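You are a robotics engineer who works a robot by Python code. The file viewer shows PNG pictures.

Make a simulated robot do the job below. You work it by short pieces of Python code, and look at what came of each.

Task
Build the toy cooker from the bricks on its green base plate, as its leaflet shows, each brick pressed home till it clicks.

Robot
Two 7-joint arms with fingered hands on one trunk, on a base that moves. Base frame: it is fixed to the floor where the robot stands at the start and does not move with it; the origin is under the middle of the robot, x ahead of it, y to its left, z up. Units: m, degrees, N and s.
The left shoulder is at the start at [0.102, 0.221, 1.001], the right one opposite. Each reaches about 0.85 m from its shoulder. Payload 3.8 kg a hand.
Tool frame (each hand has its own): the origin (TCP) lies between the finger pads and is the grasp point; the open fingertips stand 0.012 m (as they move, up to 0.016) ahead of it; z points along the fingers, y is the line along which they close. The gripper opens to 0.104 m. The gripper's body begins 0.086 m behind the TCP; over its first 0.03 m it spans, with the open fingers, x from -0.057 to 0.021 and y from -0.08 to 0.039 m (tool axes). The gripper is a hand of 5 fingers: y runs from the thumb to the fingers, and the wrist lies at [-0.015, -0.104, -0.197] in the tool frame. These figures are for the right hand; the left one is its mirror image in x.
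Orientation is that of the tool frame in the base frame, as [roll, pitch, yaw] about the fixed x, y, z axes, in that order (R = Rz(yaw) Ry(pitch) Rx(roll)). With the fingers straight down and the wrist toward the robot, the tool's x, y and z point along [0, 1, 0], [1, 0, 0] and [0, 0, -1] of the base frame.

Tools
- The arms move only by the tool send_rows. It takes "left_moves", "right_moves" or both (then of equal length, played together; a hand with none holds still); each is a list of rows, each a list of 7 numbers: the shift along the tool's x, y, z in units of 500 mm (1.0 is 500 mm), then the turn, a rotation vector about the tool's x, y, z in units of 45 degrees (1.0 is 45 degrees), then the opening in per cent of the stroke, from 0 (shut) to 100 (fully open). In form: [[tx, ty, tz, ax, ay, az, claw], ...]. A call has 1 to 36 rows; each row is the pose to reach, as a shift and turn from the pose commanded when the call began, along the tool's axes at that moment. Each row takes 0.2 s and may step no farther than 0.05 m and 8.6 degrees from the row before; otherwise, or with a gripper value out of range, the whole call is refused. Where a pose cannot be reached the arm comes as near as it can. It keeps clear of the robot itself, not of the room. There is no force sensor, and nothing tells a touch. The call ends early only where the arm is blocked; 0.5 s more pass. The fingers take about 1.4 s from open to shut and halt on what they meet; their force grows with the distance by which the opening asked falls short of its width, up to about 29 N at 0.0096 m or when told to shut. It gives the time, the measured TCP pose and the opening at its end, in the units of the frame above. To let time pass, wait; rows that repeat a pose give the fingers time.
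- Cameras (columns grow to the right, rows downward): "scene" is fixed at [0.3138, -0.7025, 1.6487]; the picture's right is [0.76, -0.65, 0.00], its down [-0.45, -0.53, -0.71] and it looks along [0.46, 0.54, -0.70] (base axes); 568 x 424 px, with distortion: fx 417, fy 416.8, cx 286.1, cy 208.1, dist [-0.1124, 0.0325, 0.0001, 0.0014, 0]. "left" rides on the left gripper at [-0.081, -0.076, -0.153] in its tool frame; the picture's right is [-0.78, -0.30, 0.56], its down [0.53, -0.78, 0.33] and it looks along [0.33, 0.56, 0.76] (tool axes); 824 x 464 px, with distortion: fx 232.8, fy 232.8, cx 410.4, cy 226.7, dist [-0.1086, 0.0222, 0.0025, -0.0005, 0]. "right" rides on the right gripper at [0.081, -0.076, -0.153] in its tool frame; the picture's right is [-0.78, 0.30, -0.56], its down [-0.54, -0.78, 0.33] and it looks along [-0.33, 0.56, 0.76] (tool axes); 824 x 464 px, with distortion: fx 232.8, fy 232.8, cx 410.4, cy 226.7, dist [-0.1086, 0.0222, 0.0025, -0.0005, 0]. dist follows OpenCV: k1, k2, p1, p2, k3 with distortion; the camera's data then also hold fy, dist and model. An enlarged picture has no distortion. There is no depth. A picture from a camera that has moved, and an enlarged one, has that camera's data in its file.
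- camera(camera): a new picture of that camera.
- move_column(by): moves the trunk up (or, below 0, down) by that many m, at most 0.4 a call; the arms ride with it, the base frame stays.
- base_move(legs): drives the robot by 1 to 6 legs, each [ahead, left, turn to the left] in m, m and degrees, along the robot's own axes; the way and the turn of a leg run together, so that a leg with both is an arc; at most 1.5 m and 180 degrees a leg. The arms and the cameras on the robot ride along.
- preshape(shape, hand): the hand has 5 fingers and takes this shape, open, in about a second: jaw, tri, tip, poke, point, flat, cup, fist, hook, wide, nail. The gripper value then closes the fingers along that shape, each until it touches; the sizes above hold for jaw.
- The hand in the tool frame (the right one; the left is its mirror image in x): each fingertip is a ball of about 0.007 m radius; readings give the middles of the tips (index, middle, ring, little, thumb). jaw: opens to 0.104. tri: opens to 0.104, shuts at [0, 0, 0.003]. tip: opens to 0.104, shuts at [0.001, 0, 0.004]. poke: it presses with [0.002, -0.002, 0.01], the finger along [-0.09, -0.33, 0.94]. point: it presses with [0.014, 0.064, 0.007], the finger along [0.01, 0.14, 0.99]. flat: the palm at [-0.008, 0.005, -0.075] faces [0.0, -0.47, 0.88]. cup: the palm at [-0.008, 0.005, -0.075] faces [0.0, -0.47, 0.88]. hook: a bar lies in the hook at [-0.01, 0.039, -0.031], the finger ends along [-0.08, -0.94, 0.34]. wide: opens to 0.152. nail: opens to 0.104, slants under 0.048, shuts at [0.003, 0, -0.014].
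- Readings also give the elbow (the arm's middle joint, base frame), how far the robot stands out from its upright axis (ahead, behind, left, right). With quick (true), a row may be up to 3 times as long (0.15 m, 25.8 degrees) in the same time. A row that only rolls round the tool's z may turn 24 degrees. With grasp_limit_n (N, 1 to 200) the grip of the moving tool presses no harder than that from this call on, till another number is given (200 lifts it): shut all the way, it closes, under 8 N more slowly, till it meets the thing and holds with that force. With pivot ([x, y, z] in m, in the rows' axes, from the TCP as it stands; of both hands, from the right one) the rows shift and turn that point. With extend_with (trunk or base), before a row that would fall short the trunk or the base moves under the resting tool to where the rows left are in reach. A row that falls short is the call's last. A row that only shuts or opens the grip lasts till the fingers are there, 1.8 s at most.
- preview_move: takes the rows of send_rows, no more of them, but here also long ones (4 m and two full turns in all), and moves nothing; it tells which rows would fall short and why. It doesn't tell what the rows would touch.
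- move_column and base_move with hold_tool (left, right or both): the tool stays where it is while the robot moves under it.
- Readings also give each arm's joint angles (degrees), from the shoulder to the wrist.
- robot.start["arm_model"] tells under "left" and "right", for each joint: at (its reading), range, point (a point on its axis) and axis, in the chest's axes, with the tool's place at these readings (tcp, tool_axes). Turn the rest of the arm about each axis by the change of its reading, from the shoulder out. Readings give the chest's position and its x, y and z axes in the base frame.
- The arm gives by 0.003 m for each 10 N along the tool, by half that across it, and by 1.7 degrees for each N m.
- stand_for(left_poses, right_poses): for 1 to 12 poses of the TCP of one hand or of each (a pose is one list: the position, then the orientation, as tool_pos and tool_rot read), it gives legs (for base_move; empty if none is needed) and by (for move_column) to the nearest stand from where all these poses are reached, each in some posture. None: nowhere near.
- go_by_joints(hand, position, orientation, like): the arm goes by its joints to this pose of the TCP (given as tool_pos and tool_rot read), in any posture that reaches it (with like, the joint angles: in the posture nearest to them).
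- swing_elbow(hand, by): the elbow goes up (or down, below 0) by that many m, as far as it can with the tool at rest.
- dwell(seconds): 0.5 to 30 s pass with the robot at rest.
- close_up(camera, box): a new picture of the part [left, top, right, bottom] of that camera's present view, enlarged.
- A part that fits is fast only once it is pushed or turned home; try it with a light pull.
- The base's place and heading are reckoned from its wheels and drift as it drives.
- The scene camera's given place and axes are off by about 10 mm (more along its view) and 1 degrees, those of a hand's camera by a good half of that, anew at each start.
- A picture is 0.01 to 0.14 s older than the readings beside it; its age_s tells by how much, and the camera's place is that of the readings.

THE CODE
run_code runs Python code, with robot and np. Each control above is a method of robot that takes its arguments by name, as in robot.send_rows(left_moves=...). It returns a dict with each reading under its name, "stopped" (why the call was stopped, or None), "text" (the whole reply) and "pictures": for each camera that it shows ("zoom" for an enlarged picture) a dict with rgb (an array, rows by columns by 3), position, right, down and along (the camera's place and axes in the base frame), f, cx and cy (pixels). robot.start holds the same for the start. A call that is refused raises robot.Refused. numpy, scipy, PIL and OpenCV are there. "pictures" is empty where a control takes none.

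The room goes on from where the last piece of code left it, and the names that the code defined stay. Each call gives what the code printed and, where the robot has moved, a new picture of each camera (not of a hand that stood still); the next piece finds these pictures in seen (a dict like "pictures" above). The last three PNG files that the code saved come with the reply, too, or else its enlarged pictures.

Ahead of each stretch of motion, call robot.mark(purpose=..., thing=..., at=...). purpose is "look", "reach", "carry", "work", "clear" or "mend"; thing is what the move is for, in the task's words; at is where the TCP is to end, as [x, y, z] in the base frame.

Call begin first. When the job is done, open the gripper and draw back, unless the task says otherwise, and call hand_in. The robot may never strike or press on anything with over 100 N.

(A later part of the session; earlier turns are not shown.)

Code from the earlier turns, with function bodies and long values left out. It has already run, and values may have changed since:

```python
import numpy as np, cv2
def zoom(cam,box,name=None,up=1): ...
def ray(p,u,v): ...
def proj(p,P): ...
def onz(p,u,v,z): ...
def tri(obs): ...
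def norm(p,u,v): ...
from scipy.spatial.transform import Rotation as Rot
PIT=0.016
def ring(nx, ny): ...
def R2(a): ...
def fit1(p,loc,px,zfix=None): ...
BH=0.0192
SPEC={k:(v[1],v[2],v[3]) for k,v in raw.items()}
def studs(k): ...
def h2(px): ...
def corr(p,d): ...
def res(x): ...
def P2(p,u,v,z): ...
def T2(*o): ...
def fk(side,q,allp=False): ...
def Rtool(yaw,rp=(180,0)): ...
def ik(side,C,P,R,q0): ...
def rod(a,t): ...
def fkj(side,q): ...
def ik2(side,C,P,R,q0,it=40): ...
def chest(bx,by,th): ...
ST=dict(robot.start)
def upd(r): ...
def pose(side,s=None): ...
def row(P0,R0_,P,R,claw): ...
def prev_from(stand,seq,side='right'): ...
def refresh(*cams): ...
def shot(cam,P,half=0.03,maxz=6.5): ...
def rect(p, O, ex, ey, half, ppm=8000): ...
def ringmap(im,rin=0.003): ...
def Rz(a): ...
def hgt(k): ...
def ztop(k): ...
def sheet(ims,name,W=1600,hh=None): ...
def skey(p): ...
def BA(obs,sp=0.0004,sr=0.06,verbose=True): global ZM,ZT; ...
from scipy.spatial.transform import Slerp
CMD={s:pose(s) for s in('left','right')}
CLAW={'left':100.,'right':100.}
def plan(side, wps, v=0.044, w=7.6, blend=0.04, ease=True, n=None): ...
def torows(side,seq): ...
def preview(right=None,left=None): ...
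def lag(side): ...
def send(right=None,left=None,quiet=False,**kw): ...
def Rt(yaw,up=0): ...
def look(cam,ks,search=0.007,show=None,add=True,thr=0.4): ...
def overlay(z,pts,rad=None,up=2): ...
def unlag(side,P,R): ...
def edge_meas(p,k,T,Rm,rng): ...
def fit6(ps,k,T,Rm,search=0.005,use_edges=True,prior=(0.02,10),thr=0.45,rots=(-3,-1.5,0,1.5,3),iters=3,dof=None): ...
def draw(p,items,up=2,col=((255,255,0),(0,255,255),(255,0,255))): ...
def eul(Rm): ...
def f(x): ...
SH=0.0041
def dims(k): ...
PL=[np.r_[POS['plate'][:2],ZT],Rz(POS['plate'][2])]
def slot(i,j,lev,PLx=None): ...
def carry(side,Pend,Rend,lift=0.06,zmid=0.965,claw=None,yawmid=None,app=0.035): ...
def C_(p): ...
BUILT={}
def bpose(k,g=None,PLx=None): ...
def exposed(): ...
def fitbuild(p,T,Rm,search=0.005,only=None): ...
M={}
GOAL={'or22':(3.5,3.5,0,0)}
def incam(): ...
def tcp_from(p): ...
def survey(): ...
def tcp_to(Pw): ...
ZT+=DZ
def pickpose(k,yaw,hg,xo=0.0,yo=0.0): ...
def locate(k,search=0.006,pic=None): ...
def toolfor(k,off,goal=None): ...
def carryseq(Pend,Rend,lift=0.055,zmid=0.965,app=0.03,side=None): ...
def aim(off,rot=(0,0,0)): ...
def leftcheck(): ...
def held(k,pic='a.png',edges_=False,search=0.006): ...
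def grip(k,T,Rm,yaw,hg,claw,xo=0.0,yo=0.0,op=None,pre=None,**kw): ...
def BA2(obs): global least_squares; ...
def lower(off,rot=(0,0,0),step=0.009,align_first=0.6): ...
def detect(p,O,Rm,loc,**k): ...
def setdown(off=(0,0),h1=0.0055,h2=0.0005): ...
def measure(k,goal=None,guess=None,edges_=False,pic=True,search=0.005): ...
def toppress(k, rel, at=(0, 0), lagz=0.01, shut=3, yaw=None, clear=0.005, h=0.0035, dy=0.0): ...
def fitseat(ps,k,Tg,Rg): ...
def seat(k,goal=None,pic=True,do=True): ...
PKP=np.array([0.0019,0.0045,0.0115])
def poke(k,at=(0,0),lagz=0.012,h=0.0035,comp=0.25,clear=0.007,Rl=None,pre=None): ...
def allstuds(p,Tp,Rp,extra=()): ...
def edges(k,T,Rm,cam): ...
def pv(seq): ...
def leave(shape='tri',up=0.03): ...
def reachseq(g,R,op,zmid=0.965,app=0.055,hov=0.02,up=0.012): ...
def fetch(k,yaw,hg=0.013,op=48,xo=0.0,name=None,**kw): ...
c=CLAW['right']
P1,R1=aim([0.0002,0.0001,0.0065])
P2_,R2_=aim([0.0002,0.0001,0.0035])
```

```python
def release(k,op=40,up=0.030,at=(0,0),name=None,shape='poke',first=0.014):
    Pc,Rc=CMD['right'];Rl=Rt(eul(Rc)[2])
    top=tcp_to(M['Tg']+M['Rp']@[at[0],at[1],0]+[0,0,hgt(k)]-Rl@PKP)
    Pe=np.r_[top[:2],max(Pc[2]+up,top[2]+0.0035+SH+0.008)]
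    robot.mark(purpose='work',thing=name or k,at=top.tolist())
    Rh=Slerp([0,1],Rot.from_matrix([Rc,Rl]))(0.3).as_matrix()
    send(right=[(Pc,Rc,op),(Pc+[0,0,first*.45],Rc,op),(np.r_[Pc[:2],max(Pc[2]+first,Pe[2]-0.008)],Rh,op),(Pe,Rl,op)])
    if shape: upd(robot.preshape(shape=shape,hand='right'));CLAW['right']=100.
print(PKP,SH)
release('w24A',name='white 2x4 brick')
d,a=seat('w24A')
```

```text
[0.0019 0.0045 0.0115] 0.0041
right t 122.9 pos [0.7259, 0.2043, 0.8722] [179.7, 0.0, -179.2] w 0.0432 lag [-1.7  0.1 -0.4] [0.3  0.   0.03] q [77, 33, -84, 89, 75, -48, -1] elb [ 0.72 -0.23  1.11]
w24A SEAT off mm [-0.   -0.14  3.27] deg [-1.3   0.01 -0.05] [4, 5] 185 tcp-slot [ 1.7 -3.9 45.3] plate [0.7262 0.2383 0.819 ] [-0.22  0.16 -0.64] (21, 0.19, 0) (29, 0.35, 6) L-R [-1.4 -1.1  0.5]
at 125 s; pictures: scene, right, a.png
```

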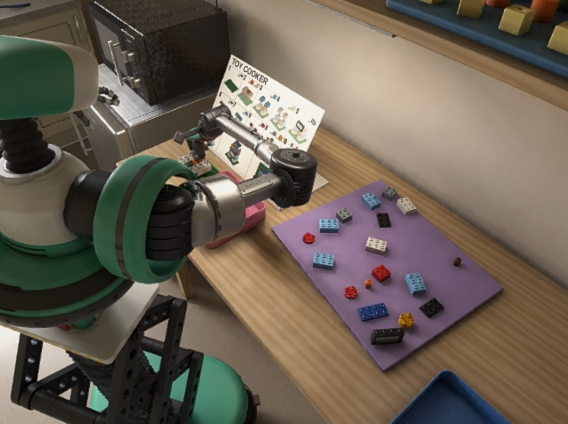

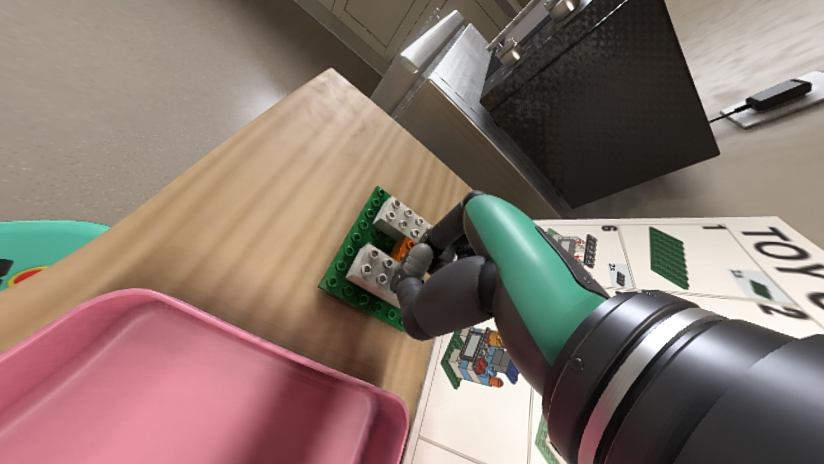

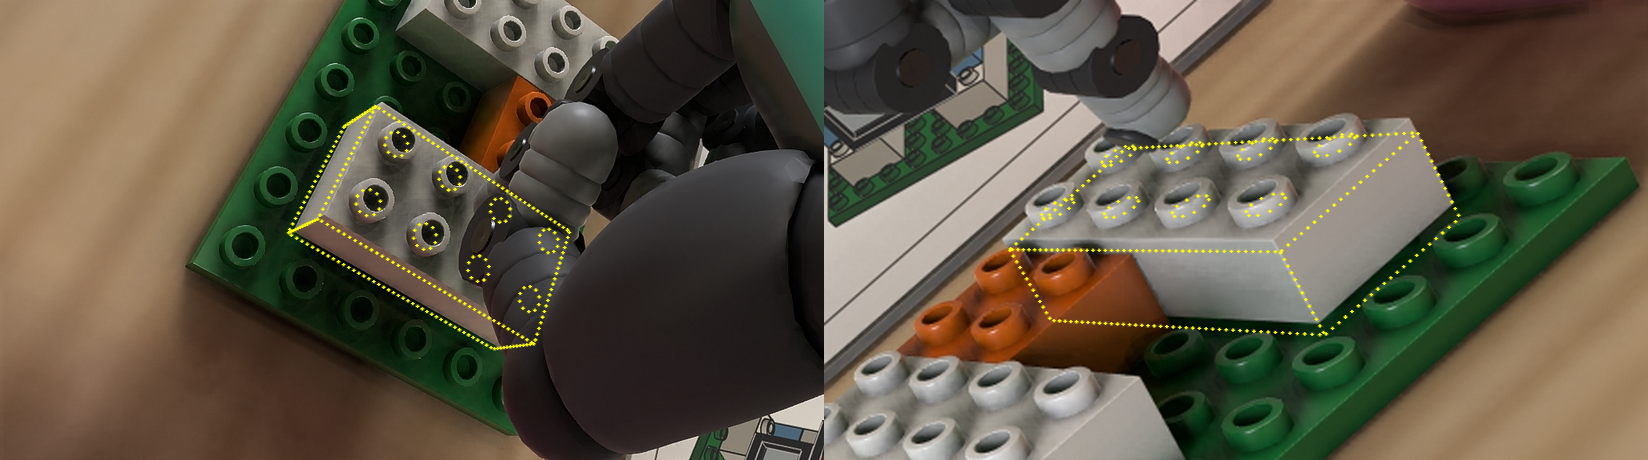

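```python
print(ST['right_fingertips'],ST['right_width'])
r=poke('w24A',at=(0,0),lagz=0.012);print(r['right_fingertips'])
d,a=seat('w24A')
```

```text
[[0.0028, 0.0026, 0.0028], [-0.0098, -0.0034, -0.0439], [-0.0244, -0.0072, -0.0488], [-0.0378, -0.0079, -0.0552], [0.0113, 0.0003, -0.0385]] 0.0
right t 125.8 pos [0.7275, 0.2059, 0.8567] [179.0, 0.1, -179.2] w 0.0 lag [-0.3  5.4 10.7] [ 1.   -0.09  0.03] q [75, 32, -84, 88, 74, -46, -2] elb [ 0.71 -0.23  1.09]
[[0.0032, -0.0021, 0.0009], [-0.0089, -0.0043, -0.0464], [-0.0247, -0.0064, -0.0547], [-0.0375, -0.0079, -0.0617], [0.0058, -0.0037, -0.0405]]
w24A SEAT off mm [-0.08 -0.01  1.76] deg [ 4.4  -0.93  0.02] [4, 4] 224 tcp-slot [ 2.1 -1.4 30.7] plate [0.7255 0.2373 0.8194] [-0.2   0.17 -0.64] (20, 0.17, 0) (28, 0.35, 6) L-R [0.5 1.5 0.1]
at 126 s; pictures: scene, right, a.png
```

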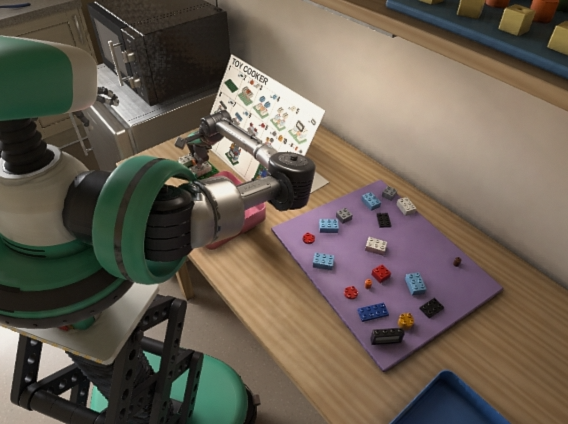

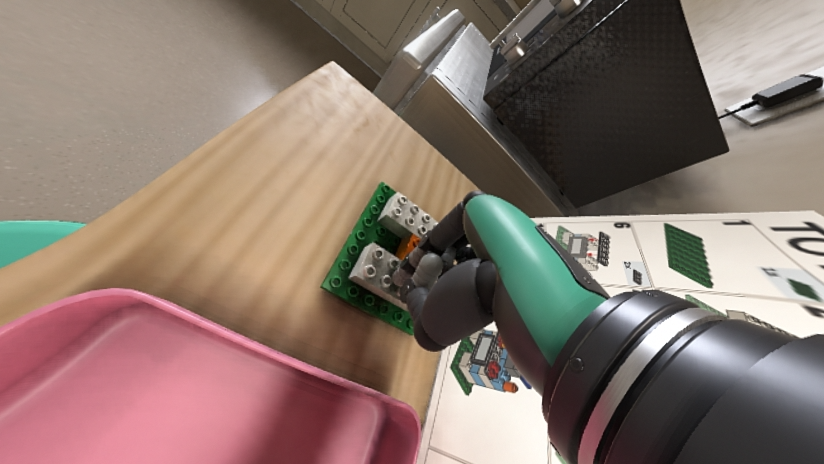

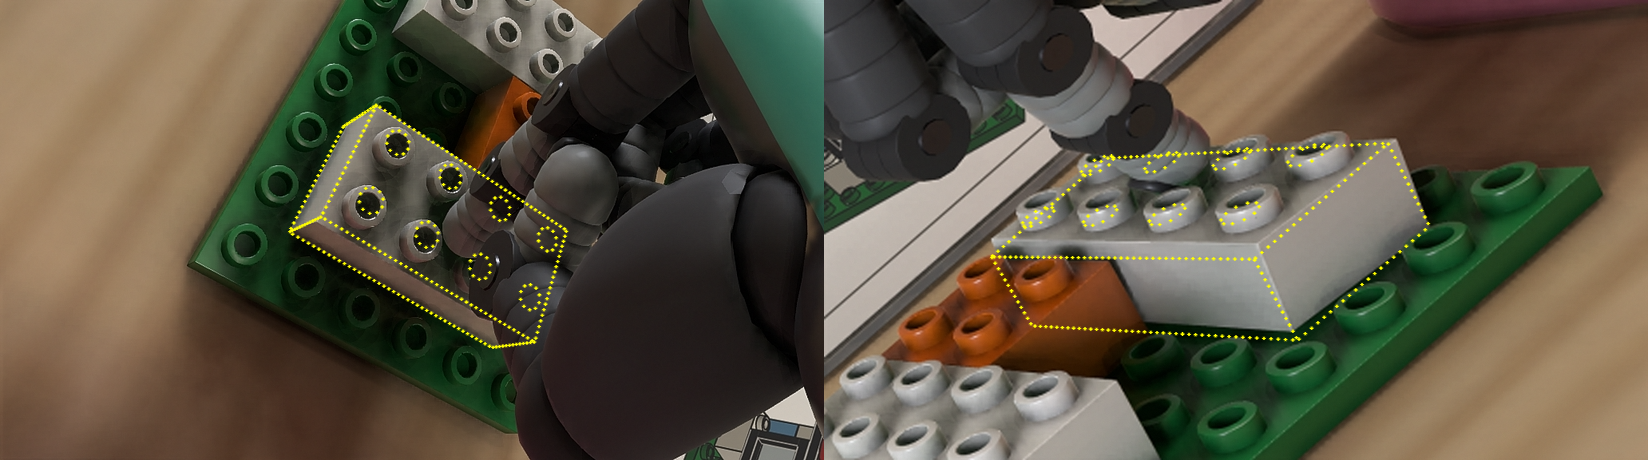

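```python
PKP=np.array([0.0028,0.0005,0.0105])
def repoke(k,at,lagz=0.012,h=0.003,comp=0.25,hop=0.003):
    Pu,Rl=M['unload'];c=CLAW['right'];Rp=M['Rp']
    top=M['top0']+Rp@[at[0],at[1],0];ty=Rl[:,1]*[1,1,0]
    far=np.linalg.norm((top-Pu)[:2])>0.009
    hh=h+(SH+0.002 if far else hop)
    seq=[(Pu+[0,0,hh*.5],Rl,c)]+([(np.r_[Pu[:2]*.7+top[:2]*.3,top[2]+hh],Rl,c)] if far else [])+[(top+[0,0,hh],Rl,c),(top+[0,0,-lagz*.25]-ty*comp*lagz*.35,Rl,c),(top+[0,0,-lagz]-ty*comp*lagz,Rl,c)]
    M['unload']=(top,Rl)
    return send(right=seq)
Pu,Rl=M['unload']
M['top0']=Pu+Rl@(np.array([0.0019,0.0045,0.0115])-PKP)
r=repoke('w24A',(0,0.004),lagz=0.012);print(r['right_fingertips'][0])
d,a=seat('w24A')
```

```text
right t 127.1 pos [0.7301, 0.213, 0.8571] [179.0, 0.1, -179.3] w 0.0 lag [ 1.4  4.5 12.1] [ 1.   -0.09 -0.07] q [75, 30, -84, 86, 74, -46, -3] elb [ 0.71 -0.22  1.09]
[0.0019, 0.0004, 0.0026]
w24A SEAT off mm [-0.03  0.37 -1.18] deg [2.7  1.15 0.31] [2, 1] 69 tcp-slot [ 2.1 13.6 29.7] plate [0.7283 0.2301 0.8203] [-0.34  0.32  0.87] (15, 0.14, 0) (17, 0.29, 4) L-R [-0.2  1.3 -0.5]
at 127 s; pictures: scene, right, a.png
```

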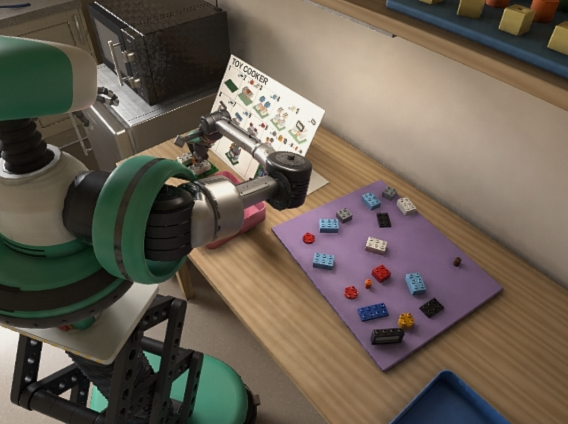

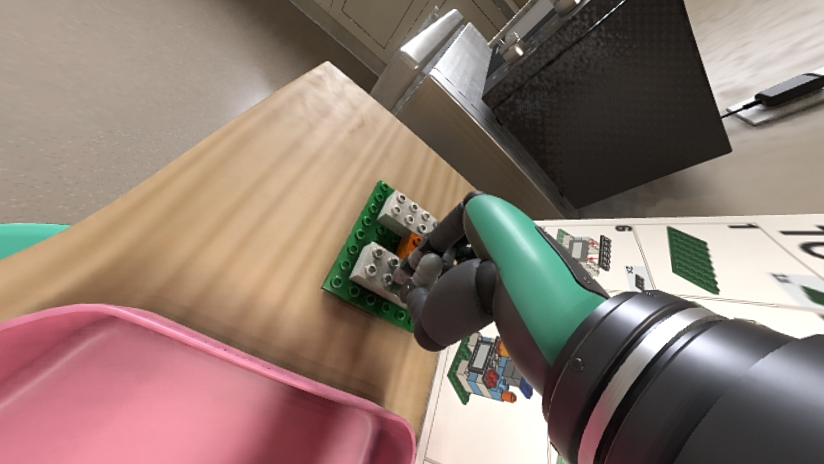

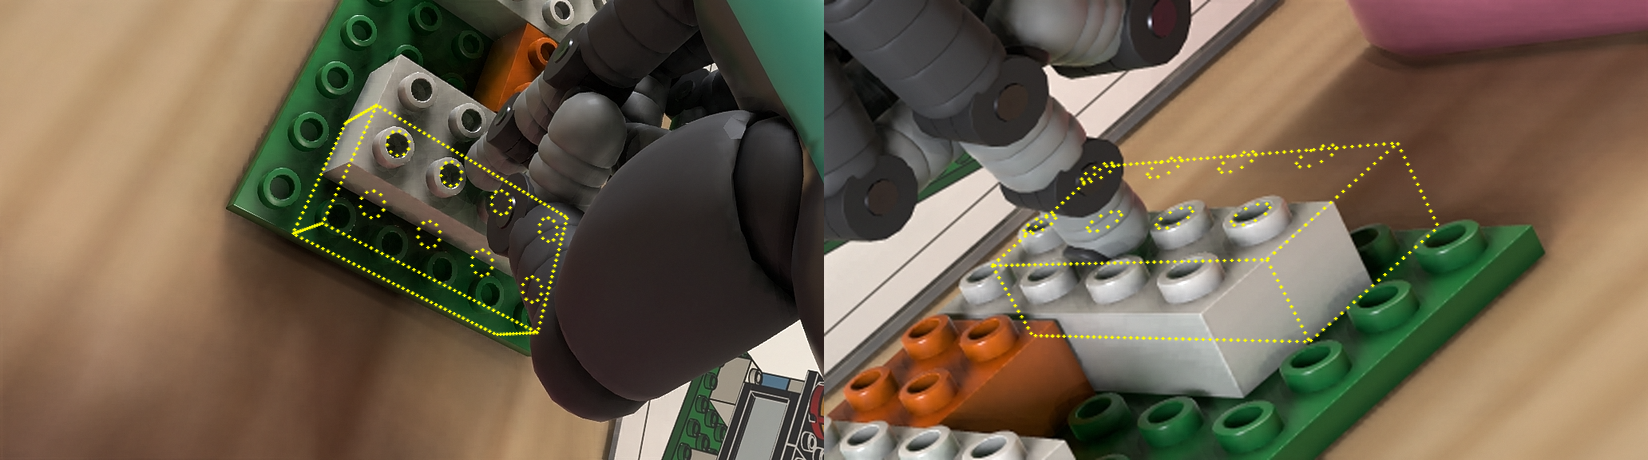

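```python
def refit():
    refresh('right','left');hmax=max([0]+[(g[2]+SPEC[n][2])*BH for n,g in BUILT.items()])
    zl=shot('left',PL[0]+[0,0,0.01+hmax*.5],0.07);best=[]
    for dx in(-1,0,1):
        for dy in(-1,0,1):
            try:
                Tl,Rl,i2=fitbuild(zl,PL[0]+PL[1]@[dx*PIT,dy*PIT,0],PL[1],search=0.007);best.append((i2[0],-i2[1],dx,dy,Tl,Rl))
            except Exception as e: pass
    best.sort(key=lambda x:x[:2],reverse=True);print([(b[0],b[2],b[3]) for b in best[:4]])
    PL[0]=np.r_[best[0][4][:2],ZT];PL[1]=Rz(eul(best[0][5])[2])
refit();d,a=seat('w24A')
```

```text
[(28, 0, 1), (20, -1, 1), (17, 0, 0), (16, 1, 1)]
w24A SEAT off mm [-0.12 -0.08  0.25] deg [1.16 0.26 0.08] [4, 2] 211 tcp-slot [ 2.2 -2.4 29.7] plate [0.7282 0.2462 0.8202] [-0.2   0.08  0.87] (21, 0.16, 0) (29, 0.36, 5) L-R [-0.2  1.2 -0.6]
at 127 s; pictures: a.png
```

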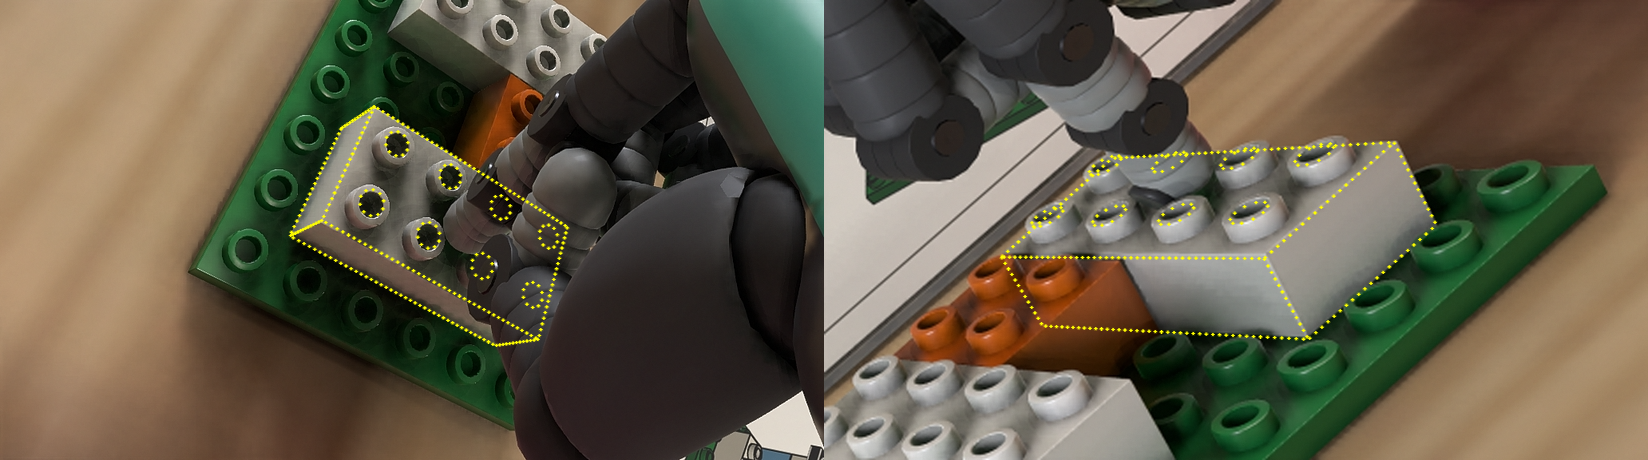

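```python
import time
PKP=np.array([0.0022,0.002,0.0105])
BUILT['w24A']=GOAL['w24A']
leave()
print(survey())
sheet([draw(M['zp'],[(k,*bpose(k,None,(M['Tp'],M['Rp']))) for k in BUILT],1),draw(M['zl'],[(k,*bpose(k,None,(M['Tp'],M['Rp']))) for k in BUILT],1)],'a.png',W=1700)
```

```text
plate [0.7272 0.247  0.8198] [0.34 0.12 1.02] (34, 0.38, 0) (33, 0.57, 10) L-R [0.8 0.5 1.2]
at 133 s; pictures: scene, right, a.png
```

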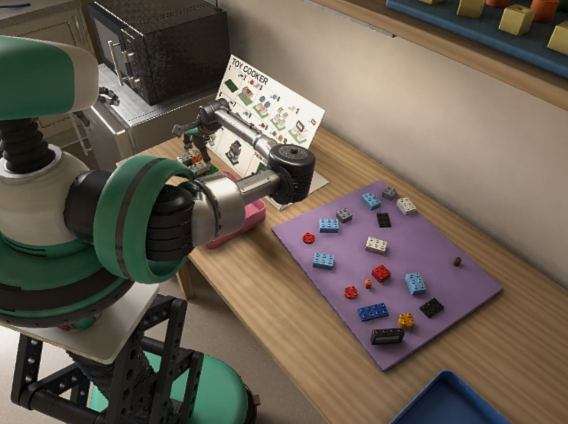

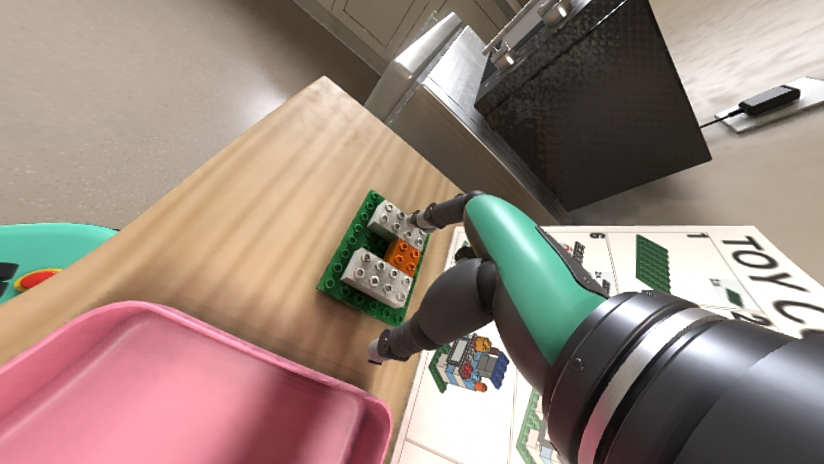

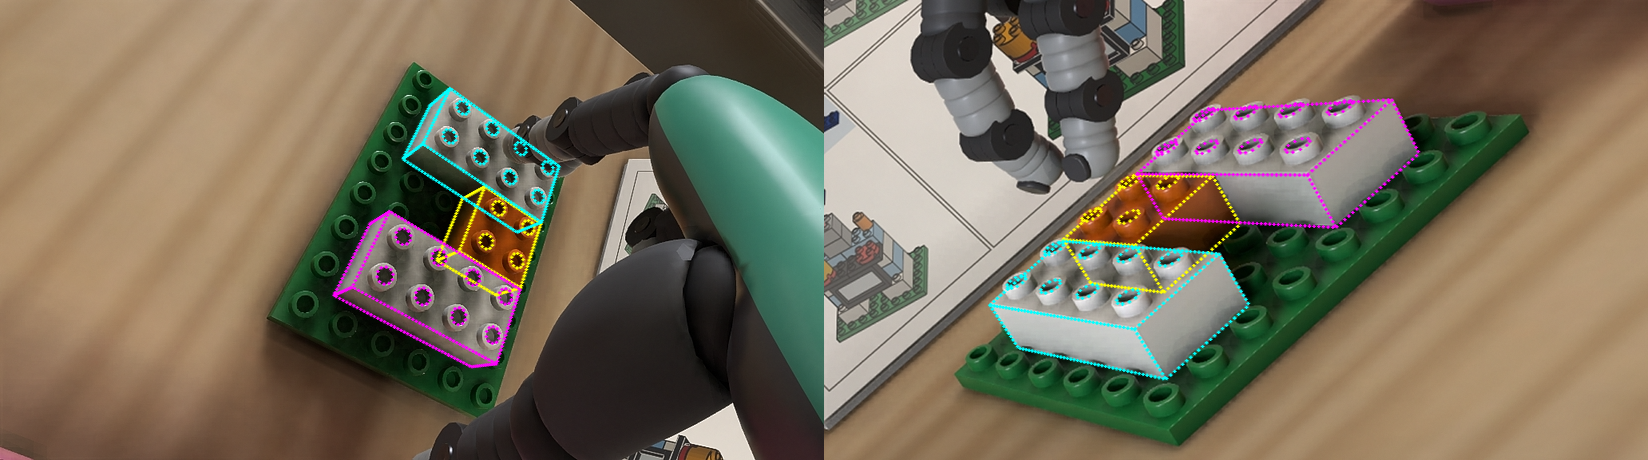

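```python
sv=BUILT.pop('w24A');print(survey())
for nm in('zp','zl'):
    for k,l,e,sc in allstuds(M[nm],M['Tp'],M['Rp'],extra=('w24A',)):
        if k!='plate': print(nm,k,[(tuple(np.round(a*1e3).astype(int).tolist()),tuple(np.round(b*1e3,1).tolist())) for a,b in zip(l,e)])
d,a=seat('w24A',do=False)
d,a=seat('w24B',do=False,pic=False)
BUILT['w24A']=sv
z=shot('left',slot(5.5,2.5,0.5),0.035);z2=shot('right',slot(4.5,3,1),0.035)
sheet([z['rgb'],z2['rgb']],'b.png',W=1700)
```

```text
plate [0.7272 0.2469 0.8199] [-0.12  0.07  0.82] (26, 0.18, 0) (29, 0.26, 6) L-R [1.2 0.4 0.9]
zp or22 [((-8, 8), (-0.1, 0.0)), ((8, 8), (-0.1, -0.0)), ((8, -8), (-0.1, -0.0)), ((-8, -8), (-0.1, 0.0))]
zp w24B [((-24, 8), (-0.0, -0.1)), ((-8, 8), (0.0, 0.1)), ((24, -8), (0.0, 0.0)), ((8, -8), (-0.0, -0.0)), ((-8, -8), (-0.1, -0.1)), ((-24, -8), (-0.1, -0.2))]
zp w24A [((-24, 8), (0.2, -0.3)), ((-8, 8), (0.2, -0.3)), ((8, 8), (0.2, -0.3)), ((24, 8), (0.3, -0.3)), ((24, -8), (0.0, -0.5)), ((8, -8), (0.0, -0.5)), ((-8, -8), (-0.0, -0.5)), ((-24, -8), (0.0, -0.5))]
zl or22 [((-8, 8), (-0.0, 0.1)), ((8, 8), (-0.1, 0.1)), ((8, -8), (-0.1, 0.1)), ((-8, -8), (-0.0, 0.0))]
zl w24B [((-24, 8), (0.3, -0.4)), ((-8, 8), (0.4, -0.4)), ((8, 8), (0.7, -0.5)), ((24, 8), (0.8, -0.6)), ((24, -8), (0.6, -0.6))]
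zl w24A [((24, 8), (0.9, -1.1)), ((24, -8), (0.1, -0.7)), ((8, -8), (0.4, -0.8)), ((-8, -8), (0.3, -0.7)), ((-24, -8), (0.3, -0.7))]
w24A SEAT off mm [ 0.02 -0.2   0.23] deg [ 0.92  0.08 -0.02] [8, 8] 271 tcp-slot [ 1.1 -6.2 59.2] 
w24B SEAT off mm [ 0.02 -0.08  0.35] deg [ 0.78 -0.55  0.26] [6, 8] 254 tcp-slot [  1.1 -70.2  59.2]
at 146 s; pictures: a.png, b.png
```

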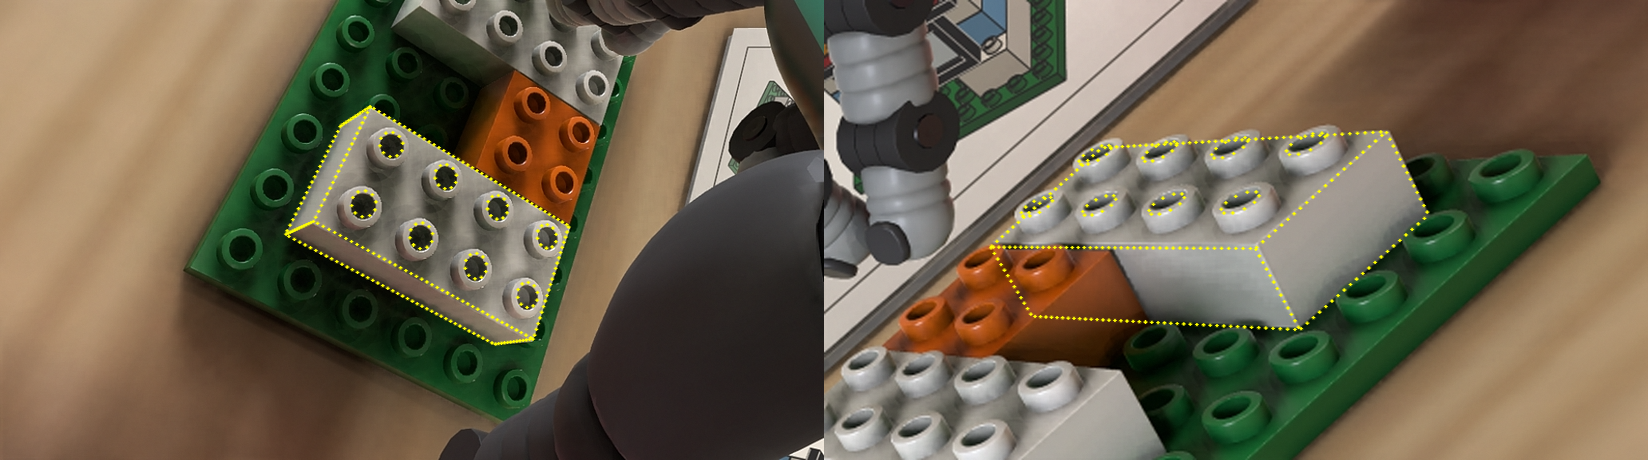

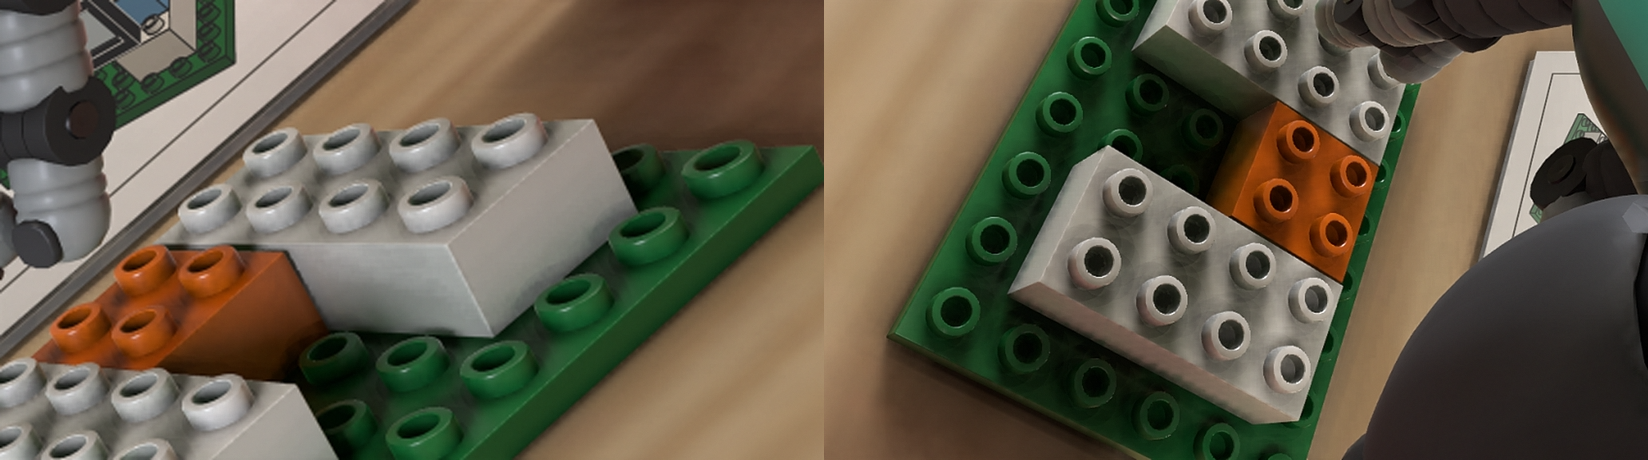

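```python
def resid(k,cams=('zp',)):
    sv=BUILT.pop(k,None);s=survey()
    for nm in cams:
        for kk,l,e,sc in allstuds(M[nm],M['Tp'],M['Rp'],extra=(k,)):
            if kk==k: print(nm,kk,[(tuple(np.round(a*1e3).astype(int).tolist()),tuple(np.round(b*1e3,1).tolist())) for a,b in zip(l,e)])
    d,a=seat(k,do=False);print(s)
    if sv: BUILT[k]=sv
    return d,a
del BUILT['w24A']
d,a=seat('w24A',pic=False)
robot.mark(purpose='work',thing='white 2x4 brick',at=(M['Tg']+[0,0,0.03]).tolist())
upd(robot.preshape(shape='poke',hand='right'));CLAW['right']=100.
r=poke('w24A',at=(0,0.001),lagz=0.016,h=0.0005);print(r['right_fingertips'][0])
d,a=resid('w24A')
```

```text
w24A SEAT off mm [ 0.03 -0.17  0.24] deg [ 0.95  0.07 -0.03] [8, 8] 265 tcp-slot [ 1.1 -6.2 59.1] plate [0.7272 0.2469 0.8199] [-0.12  0.09  0.82] (26, 0.18, 0) (29, 0.29, 6) L-R [1.2 0.4 0.9]
right t 157.4 pos [0.7304, 0.2165, 0.8551] [178.8, 0.2, -179.3] w 0.0 lag [ 0.8  4.  13.6] [ 1.2  -0.18 -0.07] q [75, 30, -84, 85, 74, -46, -3] elb [ 0.71 -0.21  1.1 ]
[0.0033, -0.0021, 0.0021]
zp w24A [((-24, 8), (-0.1, 0.0)), ((-8, 8), (-0.2, 0.1)), ((-8, -8), (-0.2, 0.1)), ((-24, -8), (-0.1, 0.0))]
w24A SEAT off mm [-0.1  -0.07 -0.09] deg [-0.13  0.16 -0.01] [4, 3] 215 tcp-slot [ 1.6  1.  28.8] 
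plate [0.7274 0.2478 0.8192] [-0.2   0.11  0.86] (20, 0.14, 0) (29, 0.23, 4) L-R [-0.7 -0.3  0.9]
at 157 s; pictures: scene, right, a.png
```

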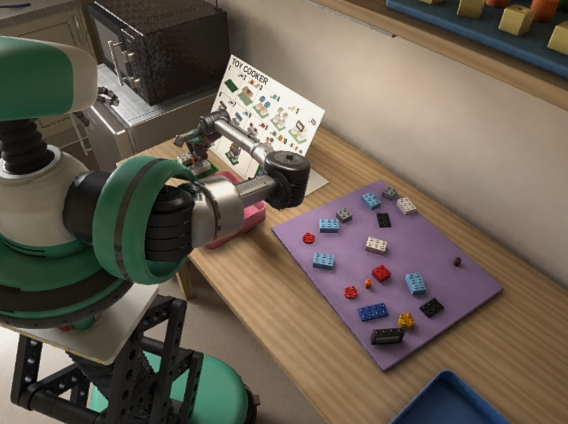

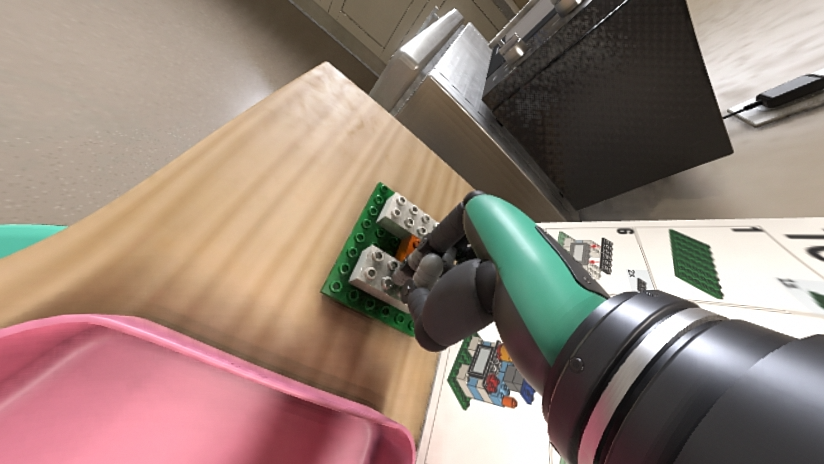

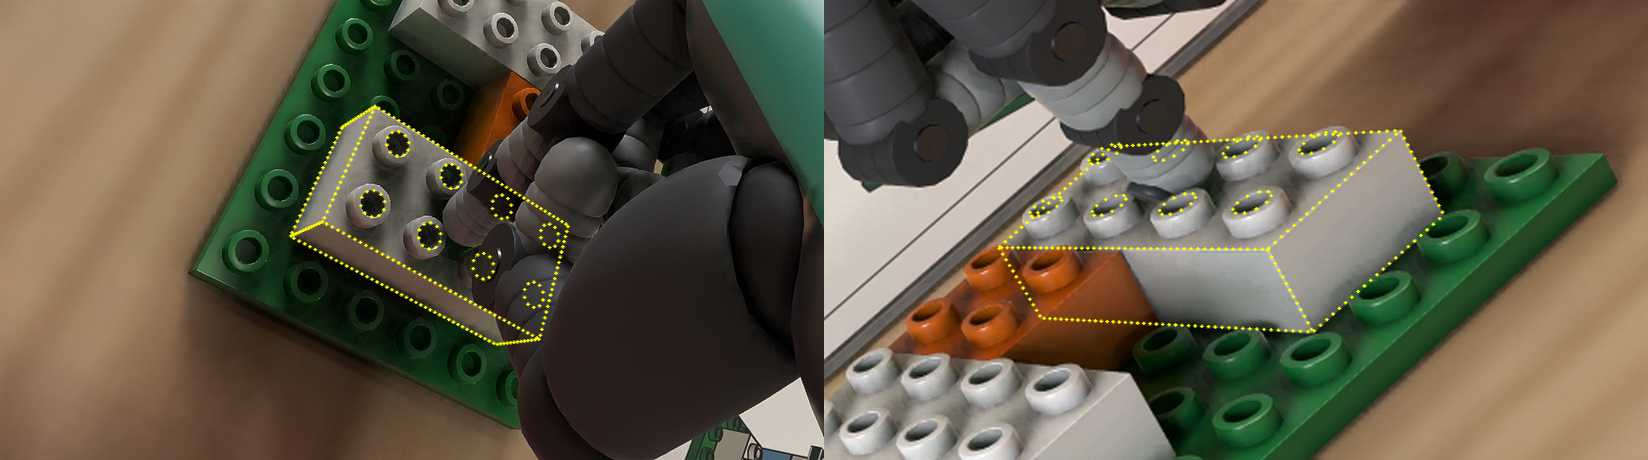

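```python
for k,l,e,sc in allstuds(M['zl'],M['Tp'],M['Rp'],extra=('w24A',)):
    if k!='plate': print('zl',k,[(tuple(np.round(a*1e3).astype(int).tolist()),tuple(np.round(b*1e3,1).tolist())) for a,b in zip(l,e)])
BUILT['w24A']=GOAL['w24A']
leave()
print(survey())
for nm in ('zp','zl'):
  for k,l,e,sc in allstuds(M[nm],M['Tp'],M['Rp']):
    if k!='plate': print(nm,k,np.round(e*1e3,1).tolist())
T,Rm=fetch('blueB',139,name='light-blue 2x3 brick')
```

```text
zl or22 [((8, -8), (-0.1, 0.1))]
zl w24B [((-24, 8), (0.2, -0.3)), ((-8, 8), (0.4, -0.4)), ((8, 8), (0.6, -0.5)), ((24, 8), (0.8, -0.7)), ((24, -8), (0.5, -0.5)), ((8, -8), (0.3, -0.3)), ((-8, -8), (0.1, -0.2)), ((-24, -8), (0.0, -0.1))]
zl w24A [((24, 8), (-0.0, 0.2)), ((-24, -8), (-0.1, 0.1))]
plate [0.7275 0.2462 0.8188] [-0.13 -0.03  0.73] (35, 0.14, 0) (36, 0.22, 6) L-R [0.3 0.2 0.9]
zp or22 [[-0.1, 0.0], [-0.1, -0.1], [-0.1, -0.1], [-0.1, -0.0]]
zp w24B [[-0.1, -0.1], [0.0, 0.1], [0.0, -0.0], [0.1, 0.2], [0.0, -0.0], [-0.0, -0.0], [-0.1, -0.1], [-0.1, -0.1]]
zp w24A [[-0.0, 0.0], [-0.0, 0.0], [-0.1, 0.0], [-0.0, -0.0], [0.0, -0.0], [0.0, -0.0], [-0.0, 0.0], [0.0, 0.0]]
zl or22 [[0.0, 0.1], [-0.0, 0.1], [-0.0, -0.0], [-0.0, 0.1]]
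zl w24B [[0.3, -0.4], [0.4, -0.4], [0.9, -0.8], [0.6, -0.6], [0.2, -0.3], [0.0, -0.2]]
zl w24A [[-0.0, 0.1], [-0.0, 0.1], [-0.0, 0.0], [-0.1, -0.0], [-0.0, -0.0], [0.1, -0.0], [0.1, -0.1], [0.0, -0.0]]
right t 163.0 pos [0.8626, -0.2132, 0.8631] [-179.7, 0.0, 139.2] w 0.0498 lag [-0.1 -0.6 -1.8] [-0.23  0.2   0.2 ] q [70, 99, -87, 113, 85, -30, -1] elb [ 0.58 -0.51  1.19]
plate by left cam [0.7276 0.2464 0.8197] [-0.08 -0.03  0.69] (37, 0.15, 7)
blueB at [ 0.8633 -0.2128  0.8315] [ -0.05   0.12 -40.68] vs [  0.8627  -0.2126 -40.6456] [6] 0.08 tcp-cmd [ 1.4 -0.7 -2. ]
at 163 s; pictures: scene, right, a.png
```

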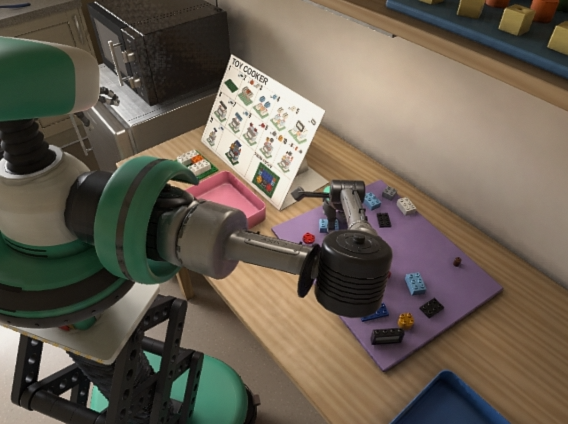

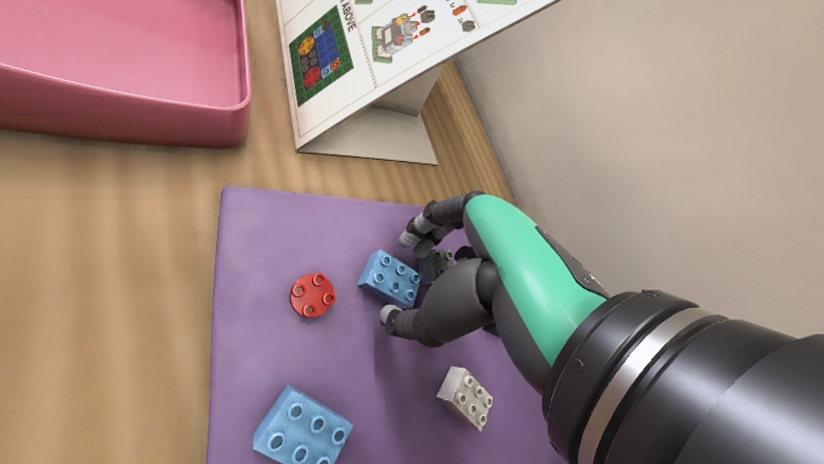

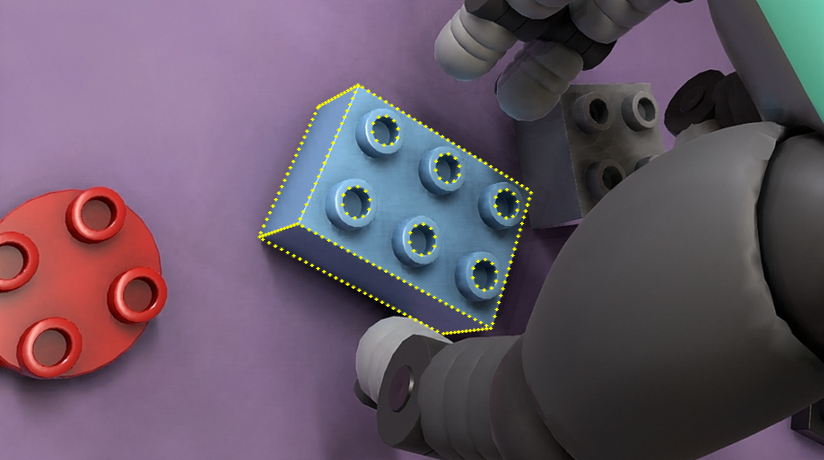

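```python
def pick(k,T,Rm,name,hg=0.013,claw=18,xo=0.0,op=46,lift=0.022,yaw=None,**kw):
    y0=eul(CMD['right'][1])[2];yb=eul(Rm)[2]
    if yaw is None: yaw=y0+((yb-y0+45)%90-45)
    grip(k,T,Rm,yaw,hg,claw,xo=xo,op=op,**kw)
    P0,R0_=CMD['right']
    robot.mark(purpose='carry',thing=name,at=(bpose(k,GOAL[k])[0]+[0,0,0.018]).tolist())
    send(right=[(P0+[0,0,0.008],R0_,claw),(P0+[0,0,lift],R0_,claw)])
    return held(k)
GOAL['blueB']=(5.5,3,1,0)
T,Rm,info=pick('blueB',T,Rm,'light-blue 2x3 brick')
Ph,Rh=toolfor('blueB',[0,0,0.014]);print(Ph,eul(Rh))
```

```text
right t 165.0 pos [0.8618, -0.2112, 0.8451] [179.6, 0.0, 139.1] w 0.0212 lag [-0.1  0.9 -1.5] [ 0.16 -0.09 -0.04] q [68, 98, -89, 112, 84, -27, 0] elb [ 0.59 -0.5   1.19]
[[0.0081, 0.0167, 0.0038], [-0.0078, 0.0177, 0.0032], [-0.0248, -0.0077, -0.0617], [-0.0355, -0.0073, -0.0658], [0.0007, -0.017, 0.0017]]
blueB gripped [ 0.8634 -0.2121  0.832 ] [ -1.59   0.11 -39.72] inhand [-0.3  0.8 13.9] [4] 0.04
right t 165.9 pos [0.8616, -0.212, 0.8669] [179.8, 0.1, 139.2] w 0.0177 lag [-0.3  0.1 -1.7] [-0.06 -0.04  0.06] q [69, 100, -86, 114, 85, -30, -1] elb [ 0.58 -0.51  1.19]
blueB held [ 0.8597 -0.2132  0.8524] [ -1.56   0.91 -39.64] inhand [-0.4 -1.  15.5] [5] 0.07
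[0.73534841 0.21489751 0.87477581] [178.3    0.89 179.51]
at 166 s; pictures: scene, right, b.png, a.png
```

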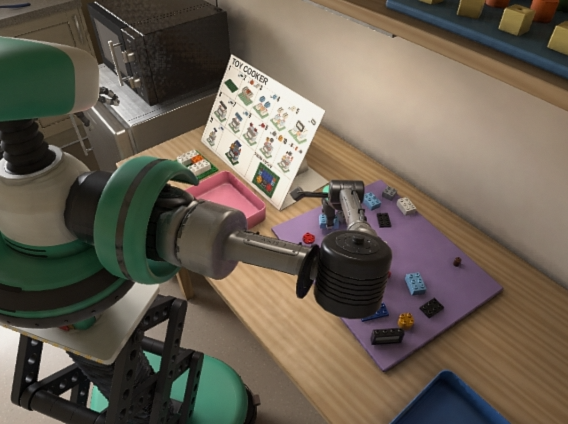

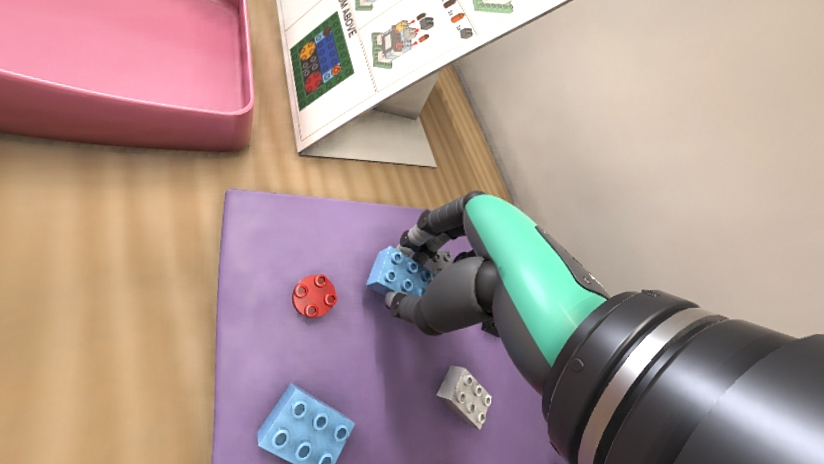

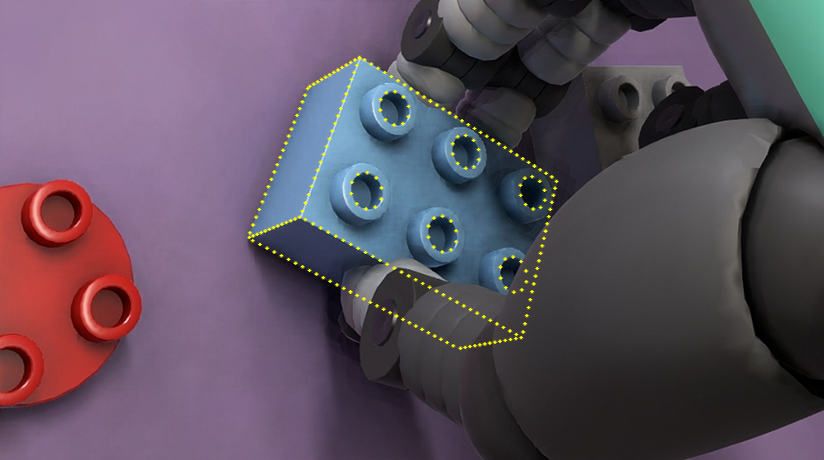

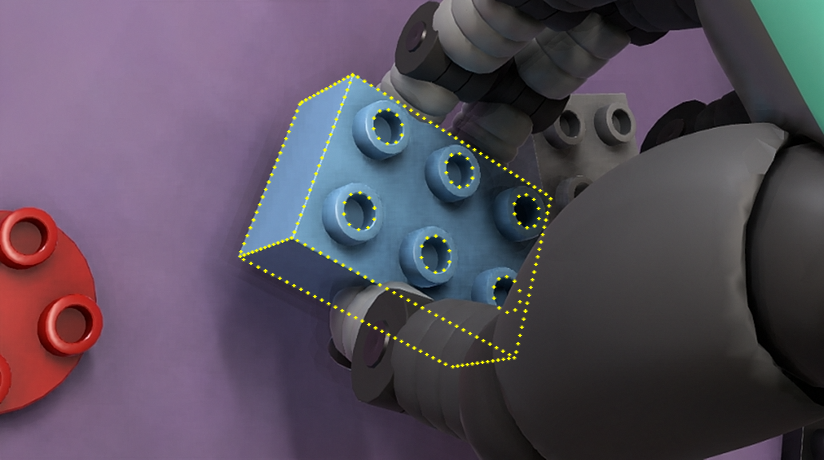

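```python
Ph,Rh=toolfor('blueB',[0,0,0.012])
seq=carryseq(Ph,Rh,lift=0.04)[1:]
print(len(seq));pv(seq)
send(right=seq)
d,a=measure('blueB')
```

```text
15
right t 169.4 pos [0.7371, 0.2161, 0.8719] [178.4, 0.8, 179.5] w 0.0174 lag [ 1.8  1.2 -0.9] [-0.1   0.09 -0.01] q [77, 31, -84, 87, 74, -47, -1] elb [ 0.71 -0.22  1.1 ]
blueB off mm [ 1.58 -1.35  9.85] deg [-1.65 -1.53  0.55] | inhand [-0.8 -1.5 15.4] [5, 2] 0.41 0 | plate [0.7268 0.2456 0.8209] [-0.22  0.06  0.69] (22, 0.16, 0) (30, 0.46, 4) L-R [ 0.4  1.1 -1.1]
at 169 s; pictures: scene, right, a.png
```

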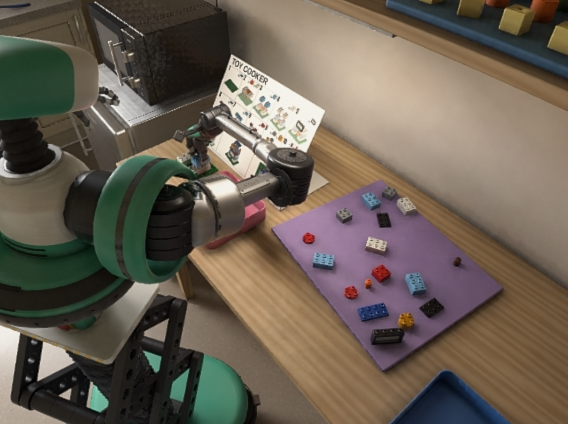

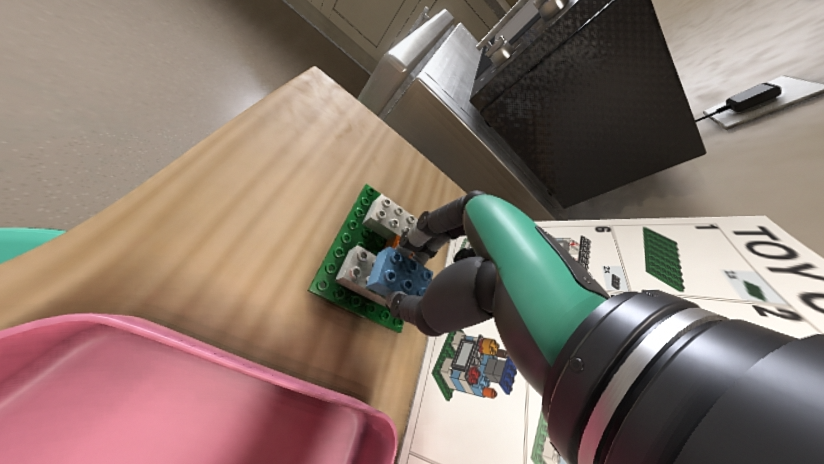

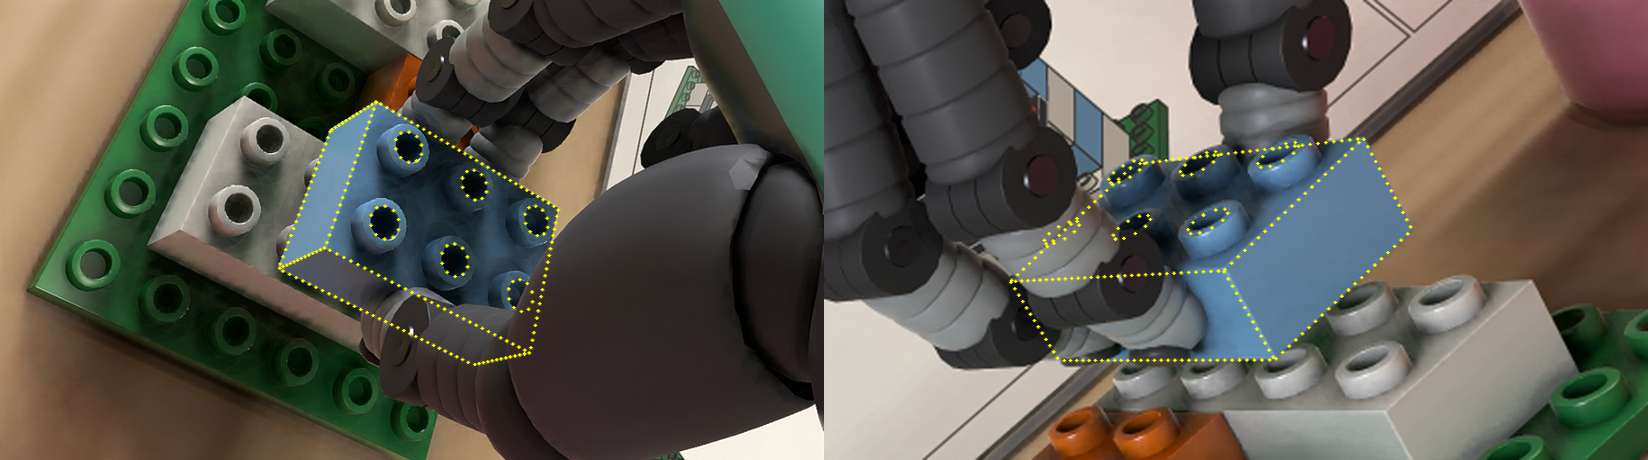

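```python
c=CLAW['right'];P1,R1=aim([0,0,0.0062]);send(right=[(P1,R1,c)])
d,a=measure('blueB',pic=False)
setdown(off=(0,0),h1=0.0055,h2=0.0015)
d,a=measure('blueB')
```

```text
right t 170.1 pos [0.7357, 0.2165, 0.868] [176.6, -0.7, 179.1] w 0.0195 lag [ 1.5  0.7 -1.2] [0.09 0.02 0.15] q [75, 32, -83, 87, 74, -45, -1] elb [ 0.71 -0.23  1.1 ]
blueB off mm [0.05 0.01 7.91] deg [ 0.74  0.33 -1.28] | inhand [-0.7 -1.9 15. ] [5, 2] 0.45 0 | plate [0.7281 0.2464 0.8199] [-0.14  0.09  0.69] (23, 0.17, 1) (29, 0.38, 5) L-R [-0.6  0.2 -0.1]
right t 171.2 pos [0.7349, 0.2161, 0.8635] [177.2, -0.2, -179.9] w 0.0195 lag [0.9 0.2 0.8] [ 0.22 -0.13 -0.12] q [75, 31, -83, 86, 75, -45, -3] elb [ 0.71 -0.22  1.09]
blueB off mm [-0.64 -0.86  4.02] deg [0.29 0.05 0.99] | inhand [-0.6 -1.8 13.2] [5, 3] 0.66 0 | plate [0.7278 0.2461 0.8204] [-0.22 -0.11  0.72] (20, 0.17, 0) (29, 0.36, 6) L-R [-0.3  0.4 -0.6]
at 171 s; pictures: scene, right, a.png
```

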